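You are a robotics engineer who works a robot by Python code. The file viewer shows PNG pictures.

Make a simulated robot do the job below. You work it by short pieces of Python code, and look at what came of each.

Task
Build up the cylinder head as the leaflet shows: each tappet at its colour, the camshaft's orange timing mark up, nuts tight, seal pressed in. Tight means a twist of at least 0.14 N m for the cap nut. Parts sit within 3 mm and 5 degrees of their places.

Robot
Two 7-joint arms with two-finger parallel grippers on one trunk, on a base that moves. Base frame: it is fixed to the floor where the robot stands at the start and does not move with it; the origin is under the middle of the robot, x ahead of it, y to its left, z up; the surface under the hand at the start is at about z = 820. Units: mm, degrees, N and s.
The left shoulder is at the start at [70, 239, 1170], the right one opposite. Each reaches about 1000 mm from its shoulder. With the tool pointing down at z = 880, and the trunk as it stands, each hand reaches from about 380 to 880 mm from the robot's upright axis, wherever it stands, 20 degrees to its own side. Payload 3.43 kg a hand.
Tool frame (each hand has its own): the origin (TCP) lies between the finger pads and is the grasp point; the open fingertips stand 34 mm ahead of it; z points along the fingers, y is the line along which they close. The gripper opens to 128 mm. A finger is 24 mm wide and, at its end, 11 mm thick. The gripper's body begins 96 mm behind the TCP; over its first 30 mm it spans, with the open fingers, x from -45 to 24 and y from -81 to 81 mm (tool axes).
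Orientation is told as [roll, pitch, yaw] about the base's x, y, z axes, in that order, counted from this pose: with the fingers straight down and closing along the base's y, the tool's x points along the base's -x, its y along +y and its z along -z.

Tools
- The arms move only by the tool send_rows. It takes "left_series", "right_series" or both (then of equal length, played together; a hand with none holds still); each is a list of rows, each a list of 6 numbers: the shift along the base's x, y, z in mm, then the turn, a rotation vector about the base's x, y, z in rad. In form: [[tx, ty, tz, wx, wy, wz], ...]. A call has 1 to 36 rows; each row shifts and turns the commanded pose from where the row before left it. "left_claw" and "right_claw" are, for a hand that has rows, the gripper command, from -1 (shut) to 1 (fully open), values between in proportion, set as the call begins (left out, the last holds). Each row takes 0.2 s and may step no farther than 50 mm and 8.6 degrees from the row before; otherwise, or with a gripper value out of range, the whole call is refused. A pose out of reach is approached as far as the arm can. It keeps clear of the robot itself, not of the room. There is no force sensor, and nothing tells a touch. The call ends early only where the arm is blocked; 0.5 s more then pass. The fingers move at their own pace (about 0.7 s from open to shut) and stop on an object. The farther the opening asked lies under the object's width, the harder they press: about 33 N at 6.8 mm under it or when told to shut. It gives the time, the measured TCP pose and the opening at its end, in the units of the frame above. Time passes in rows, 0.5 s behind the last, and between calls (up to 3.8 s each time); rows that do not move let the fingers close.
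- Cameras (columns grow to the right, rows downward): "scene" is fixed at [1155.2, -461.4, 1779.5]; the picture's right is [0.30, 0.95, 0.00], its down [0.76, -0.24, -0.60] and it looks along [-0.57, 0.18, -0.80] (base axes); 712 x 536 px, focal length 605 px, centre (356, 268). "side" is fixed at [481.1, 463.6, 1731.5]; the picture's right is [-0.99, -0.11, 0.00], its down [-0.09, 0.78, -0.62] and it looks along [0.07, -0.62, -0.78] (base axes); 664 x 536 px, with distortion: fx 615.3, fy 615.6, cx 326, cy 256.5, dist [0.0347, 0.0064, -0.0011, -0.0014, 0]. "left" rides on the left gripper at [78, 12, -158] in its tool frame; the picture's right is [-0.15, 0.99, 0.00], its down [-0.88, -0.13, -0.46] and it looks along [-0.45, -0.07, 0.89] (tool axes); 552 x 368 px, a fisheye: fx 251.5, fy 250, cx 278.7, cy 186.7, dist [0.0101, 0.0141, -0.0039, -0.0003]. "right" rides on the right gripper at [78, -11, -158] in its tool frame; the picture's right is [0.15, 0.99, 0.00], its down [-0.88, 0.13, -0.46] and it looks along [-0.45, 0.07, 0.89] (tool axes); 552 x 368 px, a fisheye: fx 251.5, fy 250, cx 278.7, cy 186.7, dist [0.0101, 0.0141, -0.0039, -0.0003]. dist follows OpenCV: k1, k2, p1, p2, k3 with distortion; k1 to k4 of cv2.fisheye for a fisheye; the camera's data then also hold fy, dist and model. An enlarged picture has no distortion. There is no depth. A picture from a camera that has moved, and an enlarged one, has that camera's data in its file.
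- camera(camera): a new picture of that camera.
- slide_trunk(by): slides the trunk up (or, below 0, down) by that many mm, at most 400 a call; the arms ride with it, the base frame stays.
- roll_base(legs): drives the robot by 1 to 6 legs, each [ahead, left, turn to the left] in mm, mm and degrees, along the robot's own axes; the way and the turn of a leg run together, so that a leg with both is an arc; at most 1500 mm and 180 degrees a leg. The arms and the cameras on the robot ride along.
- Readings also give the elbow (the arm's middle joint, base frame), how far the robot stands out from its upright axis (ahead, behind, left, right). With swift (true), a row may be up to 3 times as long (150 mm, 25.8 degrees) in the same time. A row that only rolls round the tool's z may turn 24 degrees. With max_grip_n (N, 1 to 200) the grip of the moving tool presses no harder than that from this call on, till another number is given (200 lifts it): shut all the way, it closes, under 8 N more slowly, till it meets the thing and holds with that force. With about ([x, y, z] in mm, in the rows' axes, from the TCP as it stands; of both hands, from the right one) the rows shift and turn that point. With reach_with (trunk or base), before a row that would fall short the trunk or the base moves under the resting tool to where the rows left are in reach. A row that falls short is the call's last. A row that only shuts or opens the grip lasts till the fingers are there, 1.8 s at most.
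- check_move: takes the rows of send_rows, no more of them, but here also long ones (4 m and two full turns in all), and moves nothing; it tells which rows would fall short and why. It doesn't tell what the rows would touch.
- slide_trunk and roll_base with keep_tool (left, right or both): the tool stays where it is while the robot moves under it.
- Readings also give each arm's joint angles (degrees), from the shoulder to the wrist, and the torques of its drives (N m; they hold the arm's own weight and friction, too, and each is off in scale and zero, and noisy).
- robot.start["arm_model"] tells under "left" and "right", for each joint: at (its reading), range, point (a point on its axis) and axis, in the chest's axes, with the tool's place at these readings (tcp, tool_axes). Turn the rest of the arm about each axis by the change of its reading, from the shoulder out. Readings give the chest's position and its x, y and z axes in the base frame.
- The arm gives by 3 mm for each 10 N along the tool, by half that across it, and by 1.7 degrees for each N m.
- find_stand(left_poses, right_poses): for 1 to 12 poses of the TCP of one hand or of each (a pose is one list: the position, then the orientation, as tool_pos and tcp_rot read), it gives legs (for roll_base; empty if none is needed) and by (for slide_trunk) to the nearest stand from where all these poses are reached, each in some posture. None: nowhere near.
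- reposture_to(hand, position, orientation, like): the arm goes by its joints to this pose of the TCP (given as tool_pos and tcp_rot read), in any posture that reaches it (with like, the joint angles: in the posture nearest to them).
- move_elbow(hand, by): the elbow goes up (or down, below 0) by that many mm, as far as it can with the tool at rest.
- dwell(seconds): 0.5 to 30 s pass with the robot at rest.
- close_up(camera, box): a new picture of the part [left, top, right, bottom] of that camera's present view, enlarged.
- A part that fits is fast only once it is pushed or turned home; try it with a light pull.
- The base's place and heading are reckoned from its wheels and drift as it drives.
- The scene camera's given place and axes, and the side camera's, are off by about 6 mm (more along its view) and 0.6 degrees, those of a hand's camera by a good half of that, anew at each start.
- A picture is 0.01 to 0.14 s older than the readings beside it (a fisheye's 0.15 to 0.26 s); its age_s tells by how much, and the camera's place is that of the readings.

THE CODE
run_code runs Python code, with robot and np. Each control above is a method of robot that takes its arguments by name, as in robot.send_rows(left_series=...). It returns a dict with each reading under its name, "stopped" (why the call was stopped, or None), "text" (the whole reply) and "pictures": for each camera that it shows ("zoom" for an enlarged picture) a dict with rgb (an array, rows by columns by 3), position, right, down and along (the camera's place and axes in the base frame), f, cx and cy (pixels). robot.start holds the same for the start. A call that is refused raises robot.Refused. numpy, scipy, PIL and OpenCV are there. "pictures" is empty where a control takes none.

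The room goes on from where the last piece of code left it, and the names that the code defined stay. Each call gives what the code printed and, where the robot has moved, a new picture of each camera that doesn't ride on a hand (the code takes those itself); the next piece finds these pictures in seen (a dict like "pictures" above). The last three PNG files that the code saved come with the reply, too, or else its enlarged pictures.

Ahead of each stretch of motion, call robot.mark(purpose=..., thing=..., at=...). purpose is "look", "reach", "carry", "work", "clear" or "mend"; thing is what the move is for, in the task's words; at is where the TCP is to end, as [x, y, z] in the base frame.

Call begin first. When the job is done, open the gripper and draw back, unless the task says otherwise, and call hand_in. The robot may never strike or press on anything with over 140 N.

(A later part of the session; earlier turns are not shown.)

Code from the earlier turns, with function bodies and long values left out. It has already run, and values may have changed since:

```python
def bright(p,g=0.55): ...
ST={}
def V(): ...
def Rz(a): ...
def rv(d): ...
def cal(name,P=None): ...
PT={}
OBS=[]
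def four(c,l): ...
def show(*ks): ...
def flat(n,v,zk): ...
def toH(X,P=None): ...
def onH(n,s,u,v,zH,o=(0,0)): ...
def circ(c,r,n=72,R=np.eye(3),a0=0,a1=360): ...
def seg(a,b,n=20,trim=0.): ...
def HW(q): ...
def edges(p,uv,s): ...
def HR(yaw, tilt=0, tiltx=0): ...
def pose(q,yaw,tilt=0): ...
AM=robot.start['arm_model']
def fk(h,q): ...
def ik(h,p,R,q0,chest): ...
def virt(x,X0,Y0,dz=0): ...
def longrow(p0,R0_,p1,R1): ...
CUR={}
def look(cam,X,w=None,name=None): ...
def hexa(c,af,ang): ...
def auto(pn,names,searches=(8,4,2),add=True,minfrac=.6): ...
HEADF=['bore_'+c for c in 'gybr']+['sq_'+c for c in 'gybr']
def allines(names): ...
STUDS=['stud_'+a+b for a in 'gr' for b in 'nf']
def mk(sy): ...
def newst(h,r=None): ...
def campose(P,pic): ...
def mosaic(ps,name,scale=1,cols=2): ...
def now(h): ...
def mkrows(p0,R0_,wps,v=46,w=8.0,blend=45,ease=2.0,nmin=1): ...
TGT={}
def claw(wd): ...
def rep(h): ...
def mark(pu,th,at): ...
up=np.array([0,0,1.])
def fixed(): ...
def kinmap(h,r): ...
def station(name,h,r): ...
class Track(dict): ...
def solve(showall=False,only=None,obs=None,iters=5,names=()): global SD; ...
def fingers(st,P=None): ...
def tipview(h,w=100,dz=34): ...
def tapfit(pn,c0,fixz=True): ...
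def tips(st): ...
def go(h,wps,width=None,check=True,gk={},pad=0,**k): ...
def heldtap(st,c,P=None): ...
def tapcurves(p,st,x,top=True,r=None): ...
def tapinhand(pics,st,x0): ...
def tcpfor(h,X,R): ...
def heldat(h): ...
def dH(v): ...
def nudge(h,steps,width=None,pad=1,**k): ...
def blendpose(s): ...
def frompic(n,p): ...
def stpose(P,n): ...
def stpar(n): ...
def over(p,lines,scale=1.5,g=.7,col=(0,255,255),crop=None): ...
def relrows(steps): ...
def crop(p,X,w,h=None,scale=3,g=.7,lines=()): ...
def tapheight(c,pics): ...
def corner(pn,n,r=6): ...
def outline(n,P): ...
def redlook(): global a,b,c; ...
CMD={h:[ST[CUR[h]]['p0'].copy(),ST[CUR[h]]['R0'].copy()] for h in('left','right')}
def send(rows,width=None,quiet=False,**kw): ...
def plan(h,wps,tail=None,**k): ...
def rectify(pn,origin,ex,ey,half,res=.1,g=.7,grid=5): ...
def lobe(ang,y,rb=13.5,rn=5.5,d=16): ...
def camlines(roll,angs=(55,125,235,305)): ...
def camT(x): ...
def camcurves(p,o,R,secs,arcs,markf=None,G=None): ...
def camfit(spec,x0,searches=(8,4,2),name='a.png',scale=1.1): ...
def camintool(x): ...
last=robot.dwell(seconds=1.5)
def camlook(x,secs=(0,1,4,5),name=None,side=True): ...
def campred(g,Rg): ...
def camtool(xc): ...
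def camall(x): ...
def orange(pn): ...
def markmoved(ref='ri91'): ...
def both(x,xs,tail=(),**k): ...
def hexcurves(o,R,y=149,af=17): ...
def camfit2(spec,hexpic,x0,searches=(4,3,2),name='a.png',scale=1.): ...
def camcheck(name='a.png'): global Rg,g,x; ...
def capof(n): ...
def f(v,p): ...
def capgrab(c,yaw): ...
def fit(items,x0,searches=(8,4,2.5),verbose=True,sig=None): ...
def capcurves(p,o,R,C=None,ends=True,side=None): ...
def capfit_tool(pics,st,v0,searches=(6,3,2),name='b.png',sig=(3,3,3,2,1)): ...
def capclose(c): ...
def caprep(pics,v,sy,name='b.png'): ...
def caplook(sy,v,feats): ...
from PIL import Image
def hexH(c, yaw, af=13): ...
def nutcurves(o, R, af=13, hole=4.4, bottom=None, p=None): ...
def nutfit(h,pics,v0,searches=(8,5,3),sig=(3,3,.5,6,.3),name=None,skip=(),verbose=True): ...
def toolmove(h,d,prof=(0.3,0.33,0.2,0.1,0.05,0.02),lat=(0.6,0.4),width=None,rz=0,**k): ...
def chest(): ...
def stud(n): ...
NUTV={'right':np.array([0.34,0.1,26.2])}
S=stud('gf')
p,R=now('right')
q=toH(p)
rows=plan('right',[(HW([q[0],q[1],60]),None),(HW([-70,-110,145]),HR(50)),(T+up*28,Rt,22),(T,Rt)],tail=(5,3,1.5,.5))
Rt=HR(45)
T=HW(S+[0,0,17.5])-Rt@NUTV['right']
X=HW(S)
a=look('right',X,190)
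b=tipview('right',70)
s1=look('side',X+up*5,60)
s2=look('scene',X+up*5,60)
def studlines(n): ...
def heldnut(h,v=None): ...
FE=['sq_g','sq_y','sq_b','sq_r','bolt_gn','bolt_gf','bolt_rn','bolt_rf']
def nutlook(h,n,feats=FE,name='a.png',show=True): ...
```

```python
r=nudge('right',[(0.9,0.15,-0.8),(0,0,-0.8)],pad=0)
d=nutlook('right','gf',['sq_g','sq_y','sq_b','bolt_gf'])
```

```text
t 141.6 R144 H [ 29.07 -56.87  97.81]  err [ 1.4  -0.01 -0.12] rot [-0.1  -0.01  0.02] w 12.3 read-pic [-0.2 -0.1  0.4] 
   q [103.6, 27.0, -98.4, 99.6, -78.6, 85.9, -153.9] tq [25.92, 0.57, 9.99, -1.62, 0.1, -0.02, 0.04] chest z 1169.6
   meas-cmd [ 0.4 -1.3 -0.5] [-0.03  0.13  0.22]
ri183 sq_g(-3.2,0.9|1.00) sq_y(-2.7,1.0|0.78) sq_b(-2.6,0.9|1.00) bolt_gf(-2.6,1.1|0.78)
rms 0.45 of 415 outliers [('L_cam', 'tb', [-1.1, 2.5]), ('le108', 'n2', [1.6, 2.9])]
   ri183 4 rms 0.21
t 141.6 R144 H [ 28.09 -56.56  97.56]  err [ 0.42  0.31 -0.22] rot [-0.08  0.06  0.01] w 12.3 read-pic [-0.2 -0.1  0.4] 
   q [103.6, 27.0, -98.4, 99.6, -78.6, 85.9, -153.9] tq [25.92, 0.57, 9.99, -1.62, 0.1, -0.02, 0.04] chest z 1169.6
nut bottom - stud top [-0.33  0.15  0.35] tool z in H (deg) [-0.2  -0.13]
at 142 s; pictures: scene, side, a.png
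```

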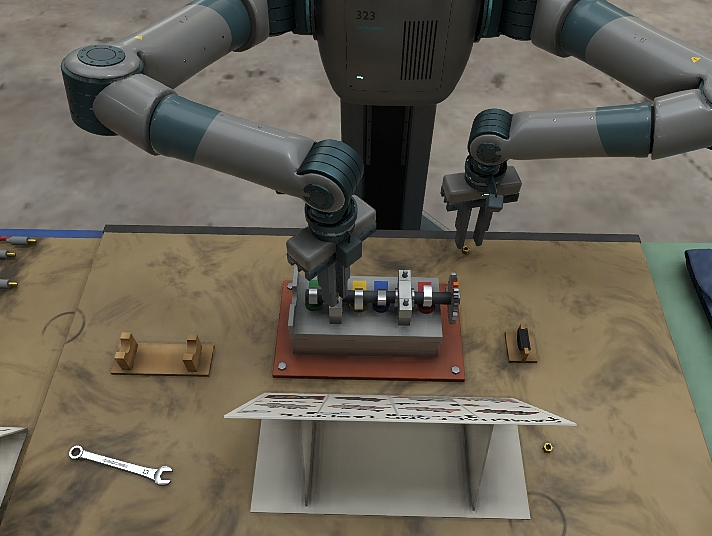

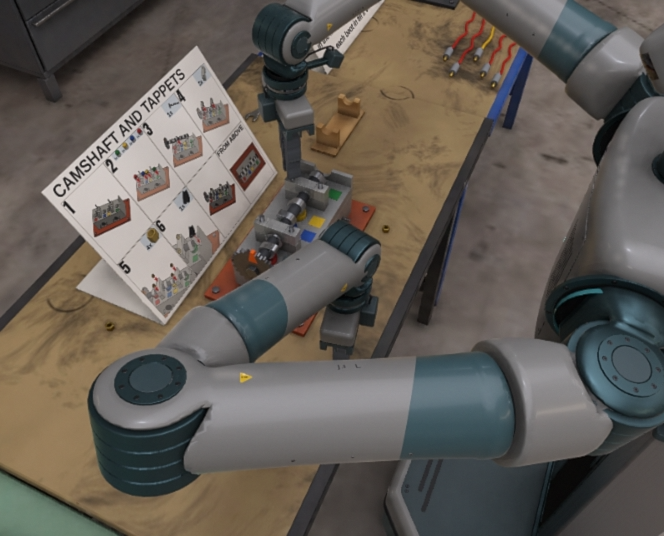

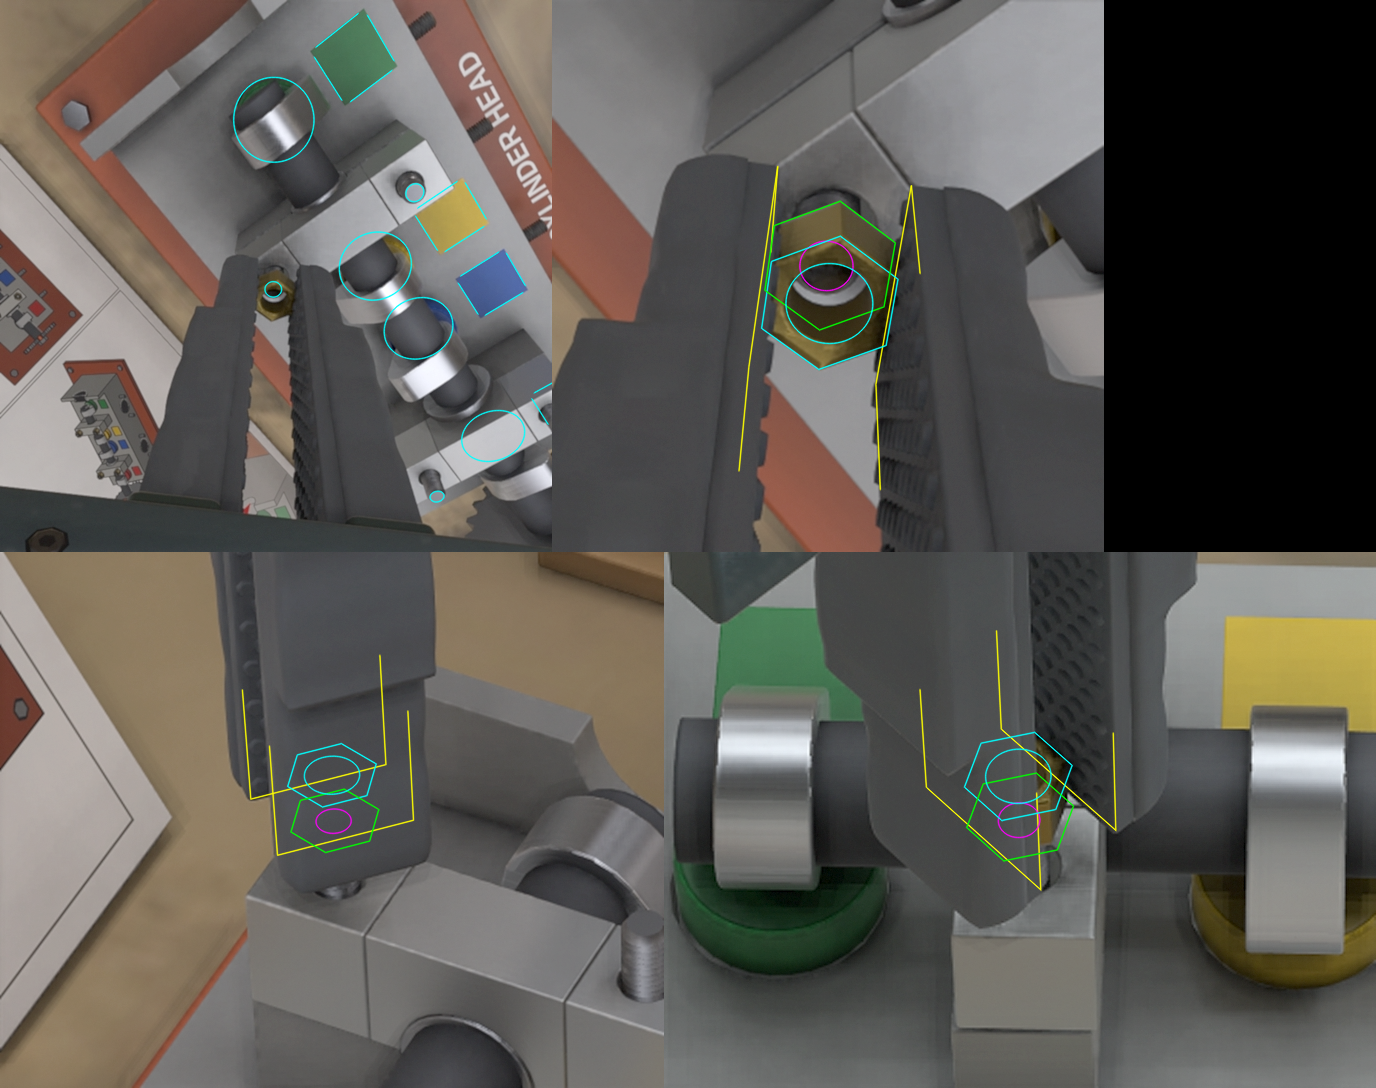

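```python
r=nudge('right',[(0.1,0,-1.7),(0,0,-1.8),(0,0,-1.0)],pad=0)
d=nutlook('right','gf',['sq_g','sq_y','sq_b','bolt_gf'])
```

```text
t 142.6 R146 H [ 28.52 -55.98  92.4 ]  err [ 0.33  0.58 -0.67] rot [ 0.07 -0.25 -0.03] w 12.3 read-pic [ 1.7  0.7 -0.1] 
   q [103.3, 26.9, -98.6, 100.0, -79.1, 85.5, -153.5] tq [24.84, -0.51, 8.41, -0.38, 0.5, 0.23, -0.04] chest z 1169.6
   meas-cmd [-0.1 -0.4 -1.3] [ 0.05 -0.08  0.18]
ri187 sq_g(-1.7,1.8|1.00) sq_y(-2.1,0.7|0.80) sq_b(-2.2,0.4|1.00) bolt_gf(0.4,1.4|0.67)
rms 0.45 of 419 outliers [('L_cam', 'tb', [-1.1, 2.4]), ('le108', 'n2', [1.6, 2.9])]
   ri187 4 rms 0.39
t 142.6 R146 H [ 27.83 -56.1   93.26]  err [-0.27  0.41  0.3 ] rot [ 0.03 -0.23 -0.04] w 12.3 read-pic [ 1.7  0.7 -0.1] 
   q [103.3, 26.9, -98.6, 100.0, -79.1, 85.5, -153.5] tq [24.84, -0.51, 8.41, -0.38, 0.5, 0.23, -0.04] chest z 1169.6
nut bottom - stud top [-0.44  0.62 -3.96] tool z in H (deg) [ 0.03 -0.1 ]
at 143 s; pictures: scene, side, a.png
```

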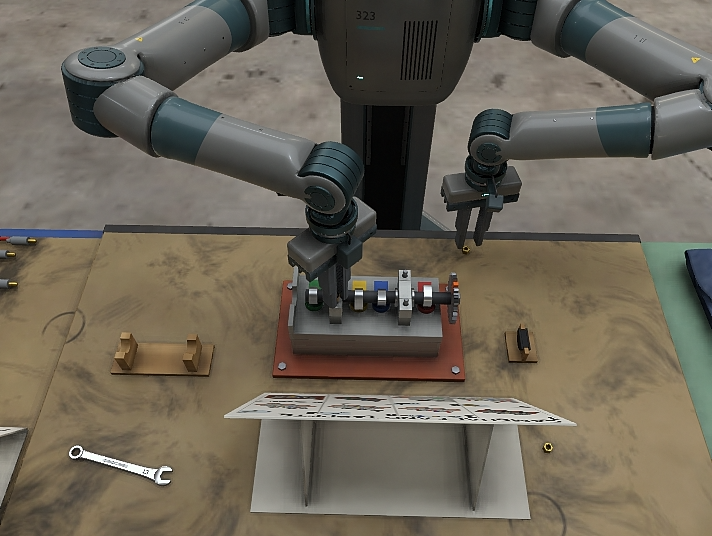

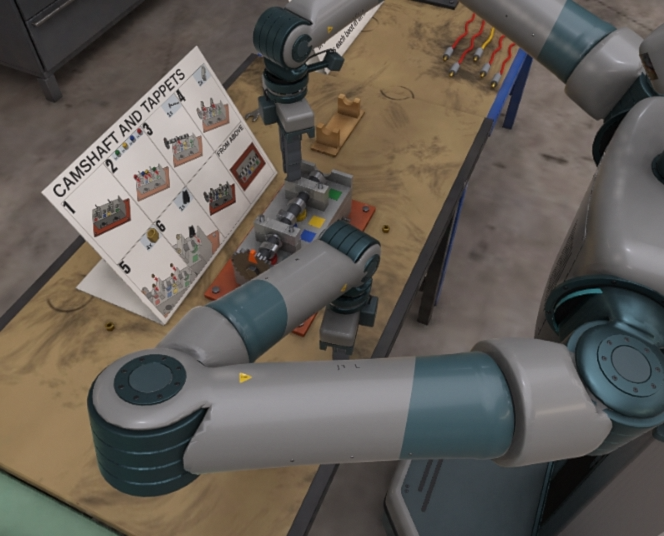

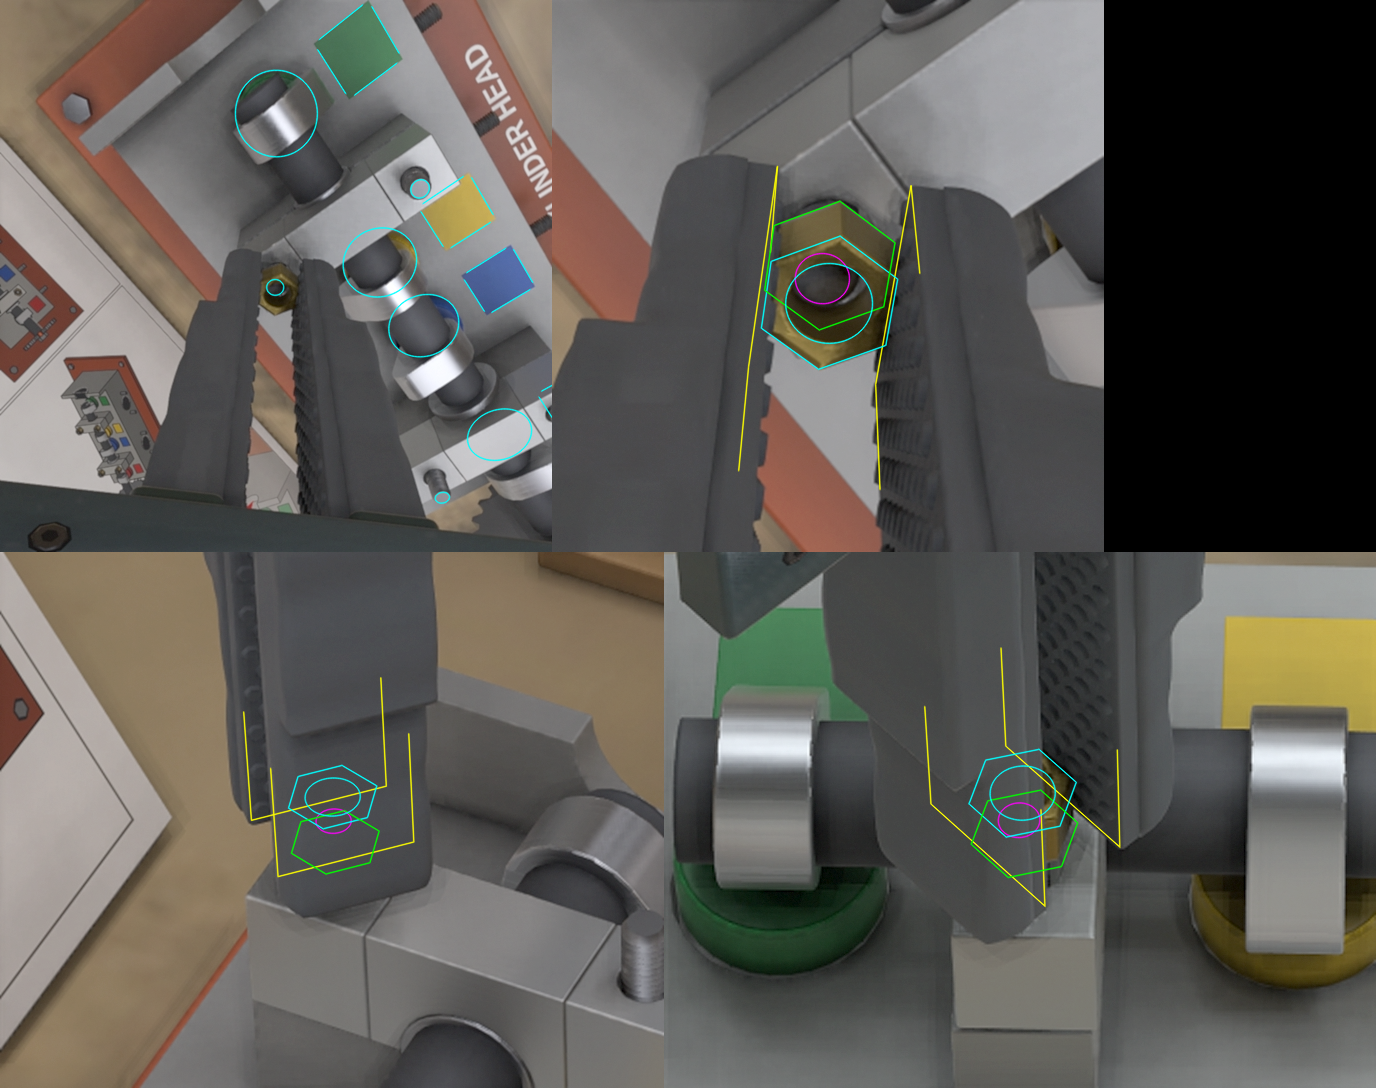

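```python
r=nudge('right',[(0.2,-0.3,-1.9),(0,0,-2.0),(0,0,-1.1)],pad=0)
d=nutlook('right','gf',['sq_g','sq_y','sq_b','bolt_gf'])
```

```text
t 143.5 R148 H [ 27.94 -56.3   89.74]  err [-0.1   0.1   1.48] rot [ 0.06 -0.12  0.03] w 12.3 read-pic [-0.1 -1.8  0.5] 
   q [103.4, 26.9, -99.4, 100.0, -79.2, 84.7, -153.6] tq [24.09, -1.15, 8.68, -0.15, 1.16, 0.52, -0.04] chest z 1170.1
   meas-cmd [-0.8 -0.5  0.9] [ 0.08 -0.17  0.21]
ri191 sq_g(1.3,-0.2|0.95) sq_y(1.5,0.2|0.80) sq_b(1.5,0.4|1.00) bolt_gf(-0.2,0.0|0.83)
rms 0.45 of 423 outliers [('L_cam', 'tb', [-1.1, 2.4]), ('le108', 'n2', [1.6, 2.9])]
   ri191 4 rms 0.29
t 143.5 R148 H [ 28.29 -56.48  89.1 ]  err [ 0.18 -0.04  0.77] rot [ 0.08 -0.1   0.02] w 12.3 read-pic [-0.1 -1.8  0.5] 
   q [103.4, 26.9, -99.4, 100.0, -79.2, 84.7, -153.6] tq [24.09, -1.15, 8.68, -0.15, 1.16, 0.52, -0.04] chest z 1170.1
nut bottom - stud top [ 0.09  0.3  -8.11] tool z in H (deg) [ 0.14 -0.03]
at 144 s; pictures: scene, side, a.png
```

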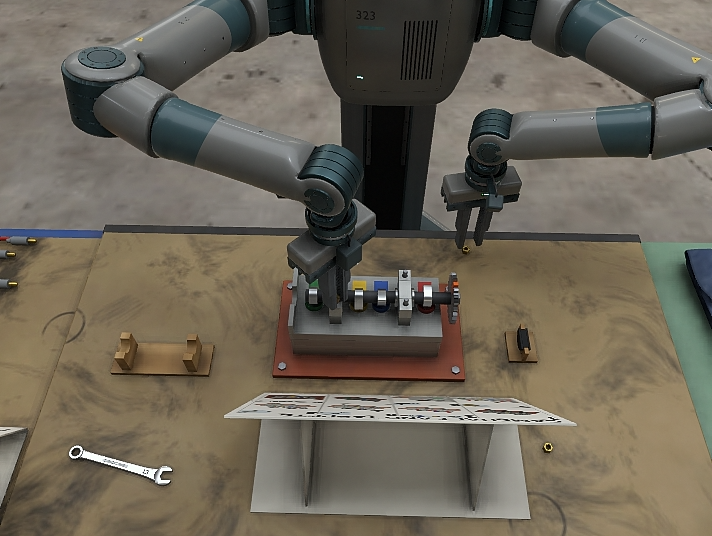

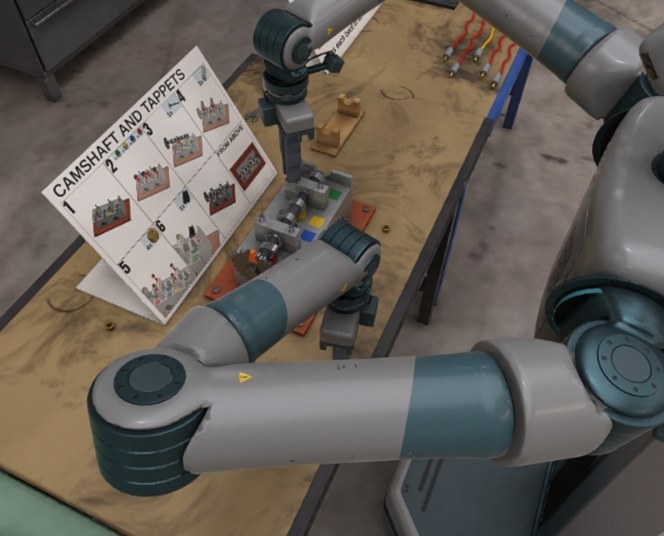

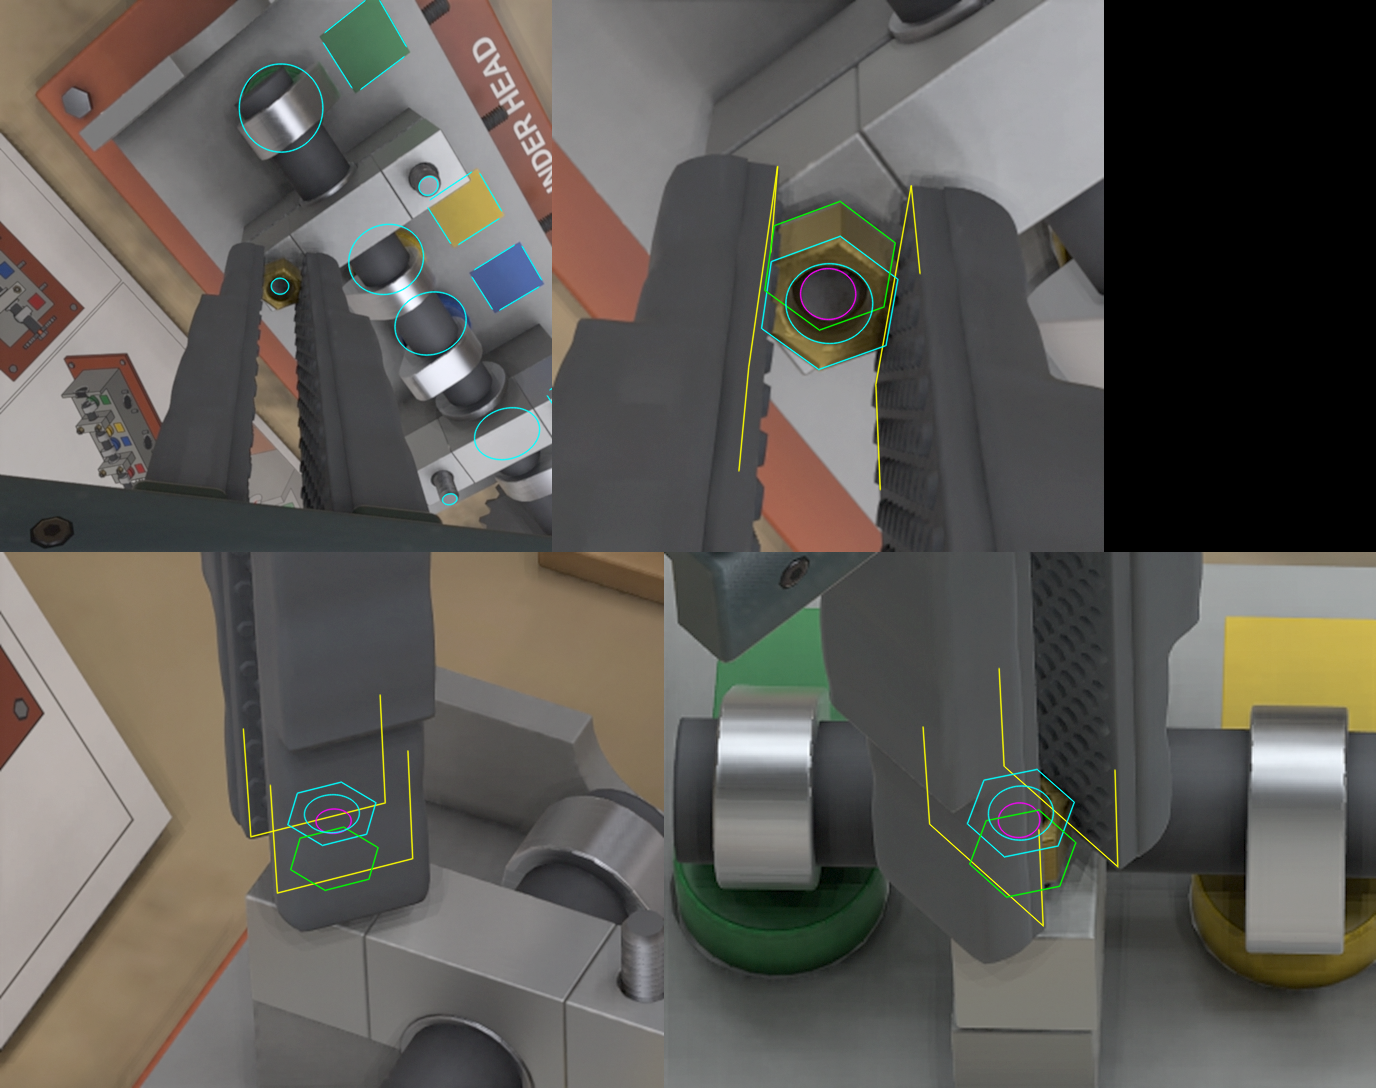

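```python
r=nudge('right',[(-0.45,0.3,-1.2),(0,0,-0.9)],pad=0)
d=nutlook('right','gf',['sq_g','sq_y','sq_b','bolt_gf'])
```

```text
t 144.1 R150 H [ 27.92 -56.29  89.65]  err [ 0.07 -0.11  2.65] rot [-0.07 -0.08 -0.11] w 12.3 read-pic [ 0.  -1.7  0.6] 
   q [103.5, 26.9, -99.5, 100.0, -79.2, 84.6, -153.5] tq [21.36, -2.77, 6.86, 1.25, 1.11, 0.27, -0.03] chest z 1168.8
   meas-cmd [-0.4 -0.7  3. ] [ 0.03 -0.25  0.09]
ri195 sq_g(1.6,-0.1|0.92) sq_y(1.6,0.4|0.78) sq_b(1.4,0.6|1.00) bolt_gf(0.2,-0.4|0.92)
rms 0.45 of 427 outliers [('L_cam', 'tb', [-1.1, 2.4]), ('le108', 'n2', [1.6, 2.9])]
   ri195 4 rms 0.23
t 144.1 R150 H [ 28.28 -56.49  89.11]  err [ 0.38 -0.28  2.05] rot [-0.05 -0.1  -0.07] w 12.3 read-pic [ 0.  -1.7  0.6] 
   q [103.5, 26.9, -99.5, 100.0, -79.2, 84.6, -153.5] tq [21.36, -2.77, 6.86, 1.25, 1.11, 0.27, -0.03] chest z 1168.8
nut bottom - stud top [ 0.14  0.25 -8.1 ] tool z in H (deg) [ 0.23 -0.08]
at 144 s; pictures: scene, side, a.png
```

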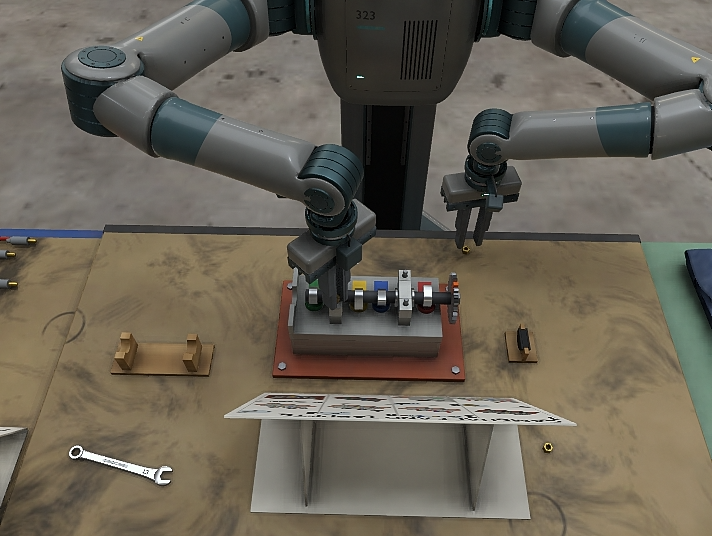

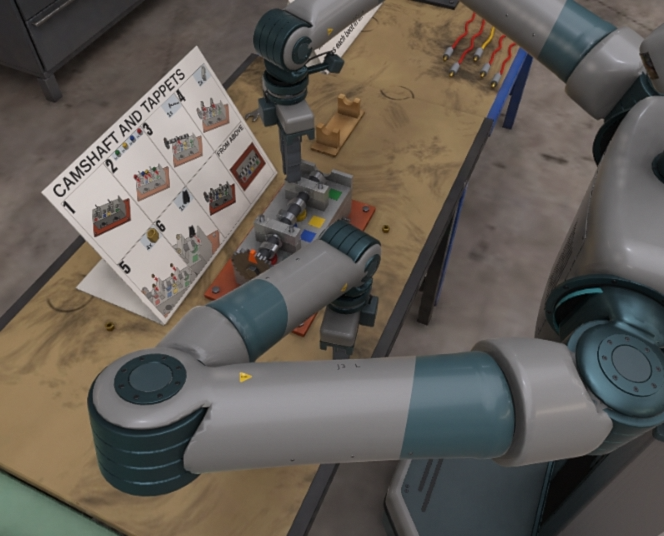

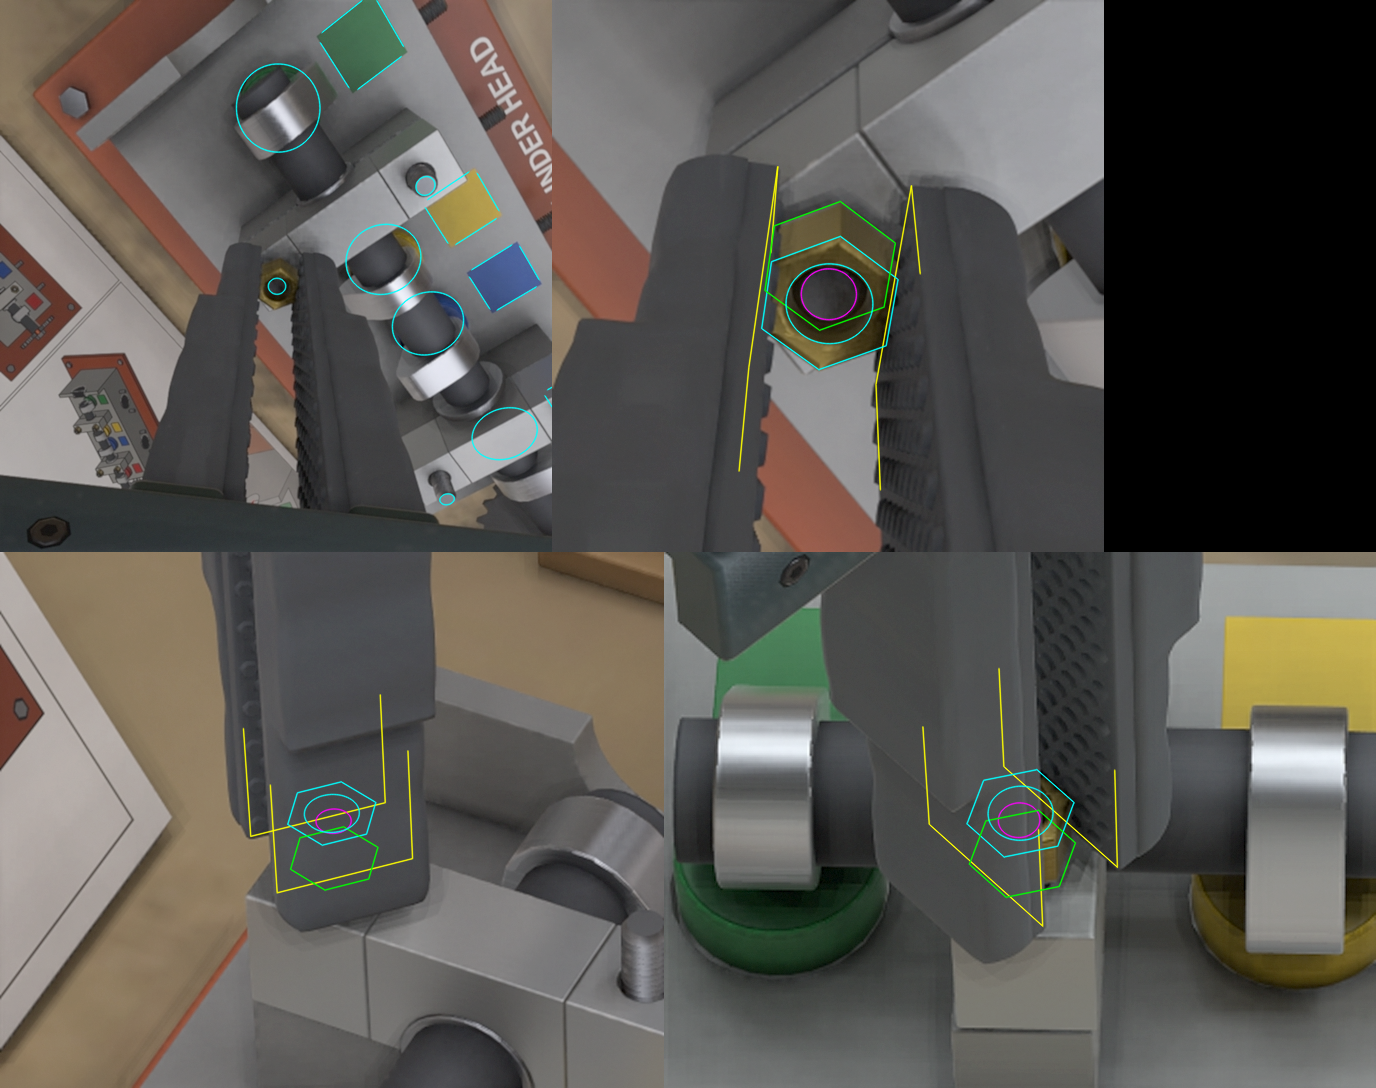

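```python
def rollrows(h,deg,step=18,dz=0):
    ax=CMD[h][1][:,2].copy(); N=1
    while True:
        k=np.arange(N)+.5; prof=np.minimum(1,np.minimum(k,N-k)/1.2)
        if prof.sum()*step>=abs(deg): break
        N+=1
    prof=prof/prof.sum()
    return [[0.,0.,float(dz*a),*map(float,ax*np.radians(deg*a))] for a in prof]
def roll(h,deg,step=18,dz=0,width=None,**k):
    p,R=now(h); TGT[h]=(p+up*dz,R@rv([0,0,deg]))
    return send({h:rollrows(h,deg,step,dz)},None if width is None else {h:width},**k)
print(CMD['right'][1][:,2], now('right')[1][:,2])
mark('work','cap nut',now('right')[0]-up*4)
r=roll('right',120,15)
d=nutlook('right','gf',FE)
```

```text
[-0.00171292 -0.00143789 -0.9999975 ] [ 0.00344369 -0.00257394 -0.99999076]
t 146.7 R152 H [ 28.28 -57.2   89.07]  err [-0.   -0.7  -0.03] rot [-0.21  0.12  0.23] w 12.3 read-pic [ 1.2 -2.   0.9] 
   q [109.1, 25.5, -107.9, 99.8, -74.8, 78.4, -35.4] tq [20.97, -3.32, 8.25, -0.13, 1.13, -1.24, 0.01] chest z 1169.4
   meas-cmd [-0.1 -1.6  2.4] [-0.18 -0.15  0.37]
ri199 sq_g(-1.1,-2.6|0.77) sq_y(3.1,-3.2|1.00) bolt_gn(-2.2,-4.6|0.67) bolt_gf(2.9,-5.7|0.53)!
rms 0.50 of 430 outliers [('L_cam', 'tb', [-1.1, 2.5]), ('le108', 'n2', [1.7, 3.0]), ('ri199', 'sq_y', [-5.0, -0.3]), ('ri199', 'bolt_gn', [2.1, 2.9])]
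   ri199 3 rms 2.56
t 146.7 R152 H [ 28.52 -57.99  89.11]  err [ 0.22 -1.41 -0.27] rot [-0.28  0.05  0.45] w 12.3 read-pic [ 1.2 -2.   0.9] 
   q [109.1, 25.5, -107.9, 99.8, -74.8, 78.4, -35.4] tq [20.97, -3.32, 8.25, -0.13, 1.13, -1.24, 0.01] chest z 1169.4
nut bottom - stud top [ 0.66 -0.9  -8.1 ] tool z in H (deg) [ 0.19 -0.35]
at 147 s; pictures: scene, side, a.png
```

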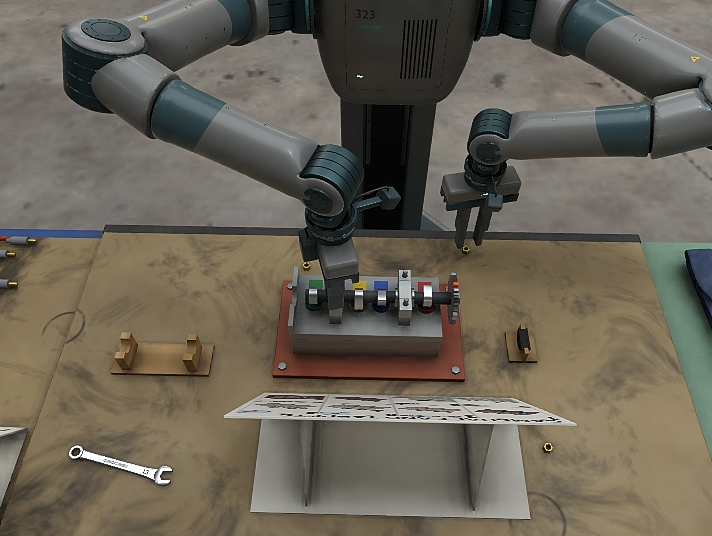

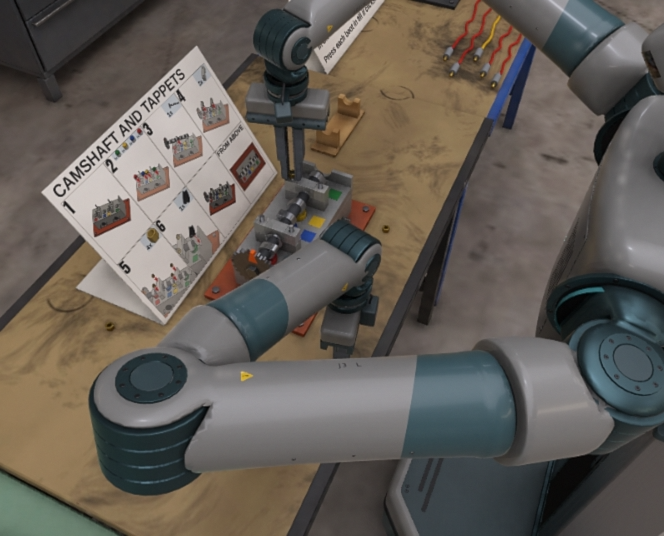

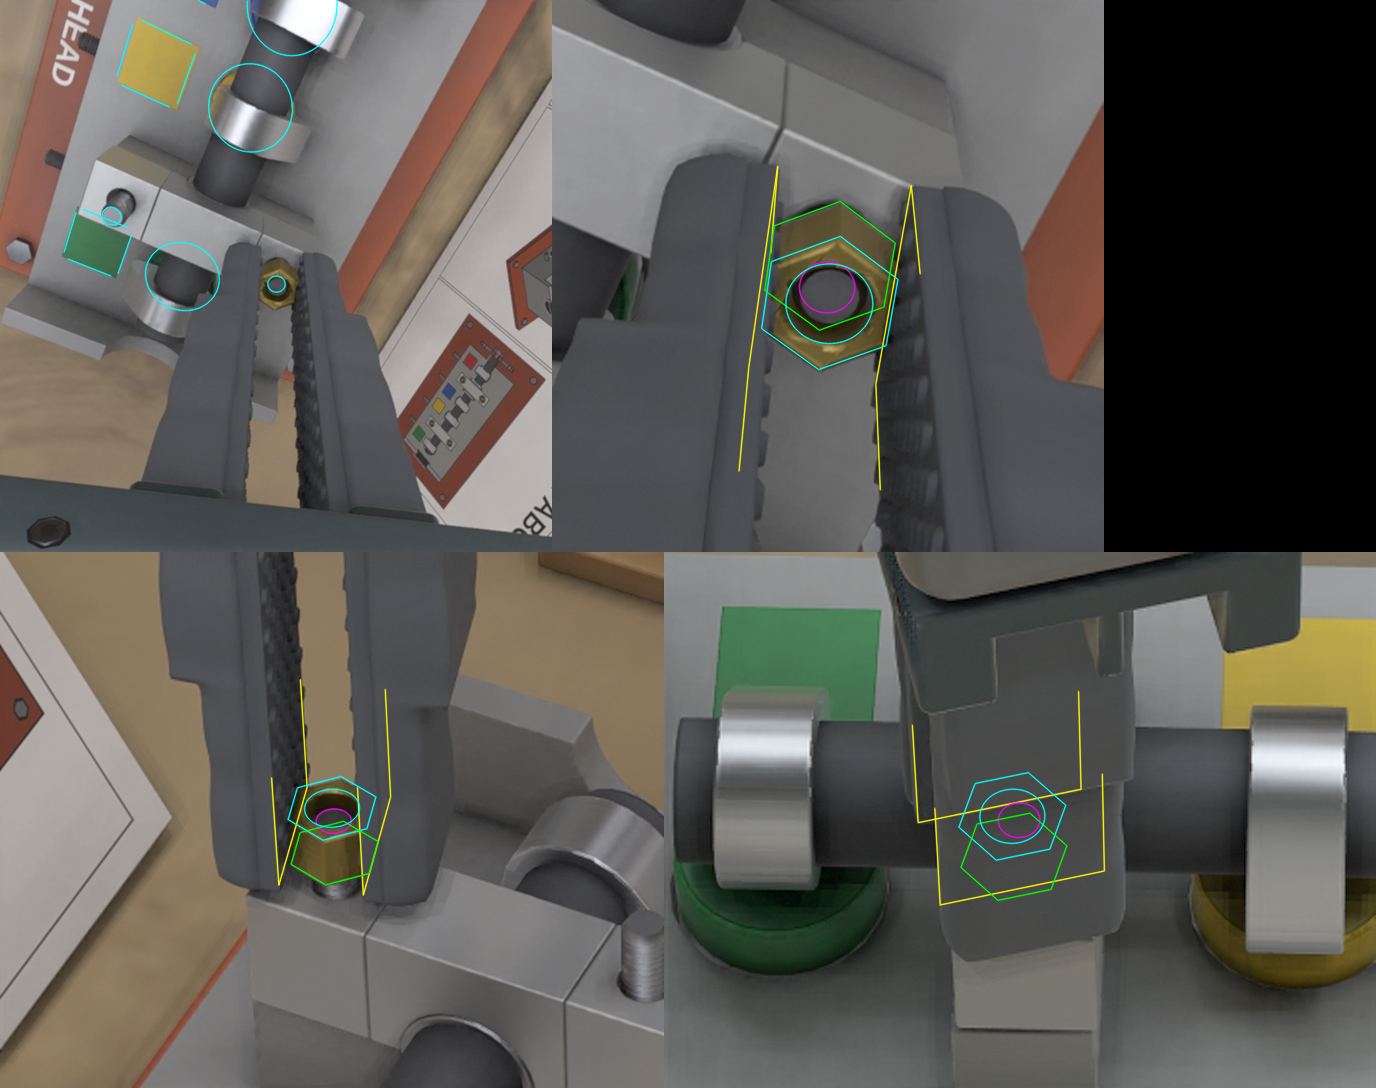

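```python
OBS[:]=[o for o in OBS if o[0]!='ri199']; solve(names=())
def big(k,box=None,s=2,g=.6):
    im=bright(cal(k),g)
    if box: im=im[box[1]:box[3],box[0]:box[2]]
    return np.array(Image.fromarray(im).resize((int(im.shape[1]*s),int(im.shape[0]*s)),Image.BICUBIC))
mosaic([big('ri196',(190,190,370,390),4),big('ri200',(190,190,370,390),4),big('si201',(250,190,430,390),4)],'a.png',cols=3)
for k in list(ST)[-6:]: print(k,toH(ST[k]['p0']).round(2),toH(ST[k]['pr']).round(2),toH(ST[k]['p']).round(2))
print(last['text'])
```

```text
rms 0.45 of 427 outliers [('L_cam', 'tb', [-1.1, 2.4]), ('le108', 'n2', [1.6, 2.9])]
too large, shrunk (2160, 800)
L147 [-184.25  191.01  -20.62] [-184.39  191.81  -20.49] [-184.1   190.21  -20.75]
R148 [ 27.85 -55.79  88.36] [ 28.1  -56.65  88.61] [ 27.6  -54.93  88.1 ]
L149 [-184.39  190.72  -20.58] [-184.52  191.56  -20.49] [-184.27  189.89  -20.66]
R150 [ 27.79 -55.76  88.32] [ 28.07 -56.56  88.61] [ 27.51 -54.96  88.03]
L151 [-185.3   190.65  -21.01] [-184.77  191.05  -20.29] [-185.83  190.26  -21.73]
R152 [ 28.13 -56.67  87.77] [ 28.99 -57.41  88.21] [ 27.27 -55.92  87.33]
t: 146.7
left_tool_pos: [510.1, -31.7, 884.7]
left_tcp_rot: [-0.3, -0.1, 173.5]
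left_width: 25.2
left_joint angles: [100.3, 36.3, -112.7, 140.9, -97.6, 73.4, 116.2]
left_joint torques: [19.46, -1.35, 8.58, -0.36, 0.09, 0.25, 0.07]
left_elbow: [651.4, 256.3, 1223.0]
right_tool_pos: [633.1, -335.5, 993.2]
right_tcp_rot: [0.0, -0.3, -93.2]
right_width: 12.3
right_joint angles: [109.1, 25.5, -107.9, 99.8, -74.8, 78.4, -35.4]
right_joint torques: [20.97, -3.32, 8.25, -0.13, 1.13, -1.24, 0.01]
right_elbow: [398.4, -572.2, 1291.0]
right joints allow a turn about the tool's z of: [220.0, -140.0]
trunk travel left (down, up): [-650.0, 290.0]
robot x, y, heading: [98.0, -47.8, -18.6]
stands out: [668.0, 299.0, 548.0, 472.0]
chest position: [98.8, -52.6, 1169.4]
chest axes: [[0.9475, -0.3198, -0.0037], [0.3198, 0.9475, 0.0004], [0.0034, -0.0015, 1.0]]
at 147 s; pictures: a.png
```

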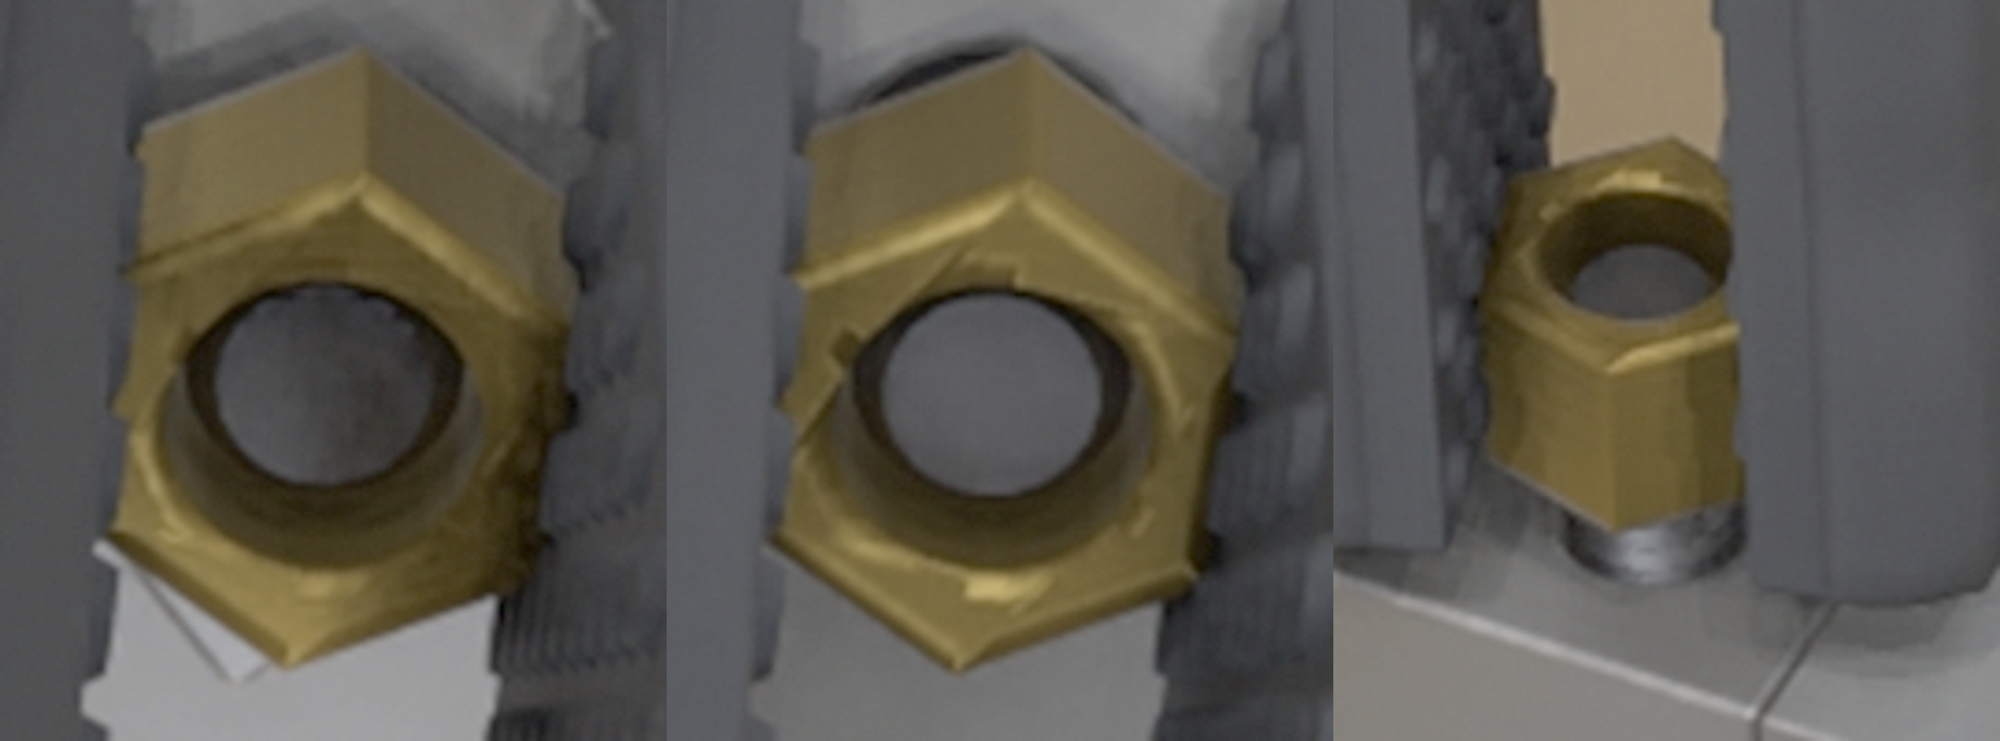

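```python
def fkaxes(h,q):
    m=AM[h]; R=np.eye(3); t=np.zeros(3); out=[]
    for a,p,q0,qi in zip(m['axis'],m['point'],m['at'],q):
        a=np.array(a)/np.linalg.norm(a); p=np.array(p); out.append((R@a,R@p+t))
        Ri=rv(a*(qi-q0)); t=t+R@(p-Ri@p); R=R@Ri
    return out,R@np.array(m['tcp'])+t,R@np.array(m['tool_axes']).T
TB={'right':np.array([0.05,0.0]),'left':np.array([0.1,0.22])}
def sideforce(h,r=None):
    r=r or last; ax,p,R=fkaxes(h,r[h+'_joint angles']); cR=np.array(r['chest axes']).T; x=p+R@[0,0,31]
    J=np.array([Rz(-V()['H'][3])@cR@np.cross(a,(x-pt)/1000) for a,pt in ax]); tq=np.array(r[h+'_joint torques'])
    F=-np.linalg.solve(J[4:6,:2],tq[4:6]-TB[h]); return F,J
F,J=sideforce('right'); print(F.round(1)); print(J.round(2))
def nutside(k,n,z0,yaw0,cam_scale=1.):
    p=cal(k); S=stud(n)
    def cur(x):
        c=HW([x[0],x[1],x[2]]); R=Rz(V()['H'][3]+x[3]); L,q=nutcurves(c,R,13); L2,q2=nutcurves(c-up*10,R,13); out=[]
        for i in range(6):
            m=(q[i]+q[i+1])/2; nn=m-c; vis=nn@(p['position']-m)>0
            out.append(L2[i] if vis else L[i])
        return out+[circ(c,4.4,40)]
    x=fit([(p,cur)],[S[0],S[1],z0,yaw0],(5,3,2),sig=(.15,.15,3,3)); return x,over(p,cur(x),1.)
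x,im=nutside('si201','gf',62.4,-75); mosaic([im],'a.png',cols=1)
```

```text
[ 2.3 -5.8]
[[ 0.21  0.    0.53]
 [ 0.13 -0.43  0.05]
 [ 0.05  0.33  0.35]
 [-0.37  0.08 -0.1 ]
 [-0.25  0.09 -0.  ]
 [-0.09 -0.25  0.  ]
 [ 0.   -0.    0.  ]]
  fit [28.06, -56.92, 63.44, -74.96] n 86 med 0.58
at 147 s; pictures: a.png
```

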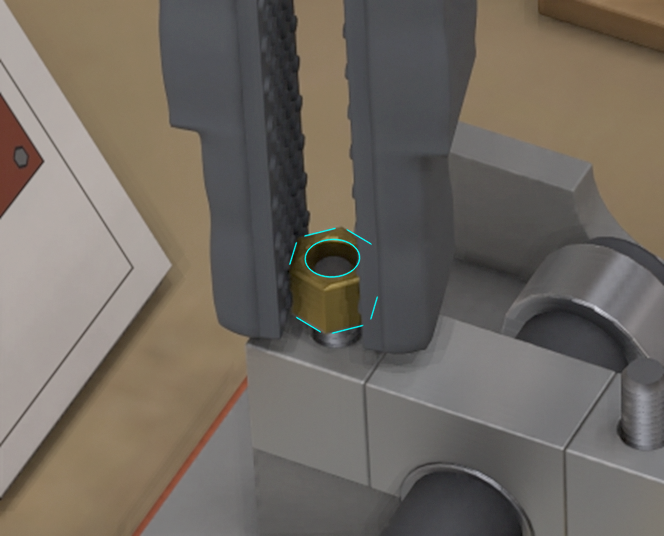

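```python
def stroke(h,deg,shift=(0,0,0),step=22,width=None,tail=True,**k):
    # first row carries the small shift and a gentle start, the rest only roll
    ax=CMD[h][1][:,2].copy(); s=np.sign(deg); a0=min(7.,abs(deg)); rest=abs(deg)-a0; tl=[]
    if tail and rest>20: tl=[9.,2.]; rest-=11
    n=int(np.ceil(rest/step)); angs=[a0]+([rest/n]*n if n else [])+tl
    rows=[[0.,0.,0.,*map(float,ax*np.radians(s*a))] for a in angs]; rows[0][:3]=map(float,dH(shift))
    p,R=now(h); TGT[h]=(p+dH(shift),R@rv([0,0,deg]))
    r=send({h:rows},None if width is None else {h:width},**k); print('   side force',sideforce(h)[0].round(1),r['stopped'] if isinstance(r,dict) else '',last[h+" joints allow a turn about the tool's z of"])
    return r
r=stroke('right',190,(0.4,-0.7,1.5))
def nutzoom(h,n,name='a.png',w=50):
    fixed(); X=PT['stud_'+n](V()); b=tipview(h,w,28); s1=look('side',X,w); s2=look('scene',X,w); nutzoom.pics=(b,s1,s2)
    mosaic([bright(cal(k),.65) for k in(b,s1,s2)],name,cols=3); return b
nutzoom('right','gf')
```

```text
t 149.4 R154 H [ 29.16 -56.07  89.02]  err [ 0.28  2.57 -1.54] rot [ 0.5   0.52 -0.54] w 12.3 read-pic [-1.2  0.4  0.9] 
   q [123.0, 18.5, -129.6, 99.6, -59.5, 61.1, 146.8] tq [24.48, 0.47, 6.36, -3.57, -0.06, 0.23, -0.01] chest z 1171.4
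   meas-cmd [0.4 0.1 0.9] [0.24 0.3  0.06]
   side force [-0.  1.] None [40.0, -320.0]
at 149 s; pictures: scene, side, a.png
```

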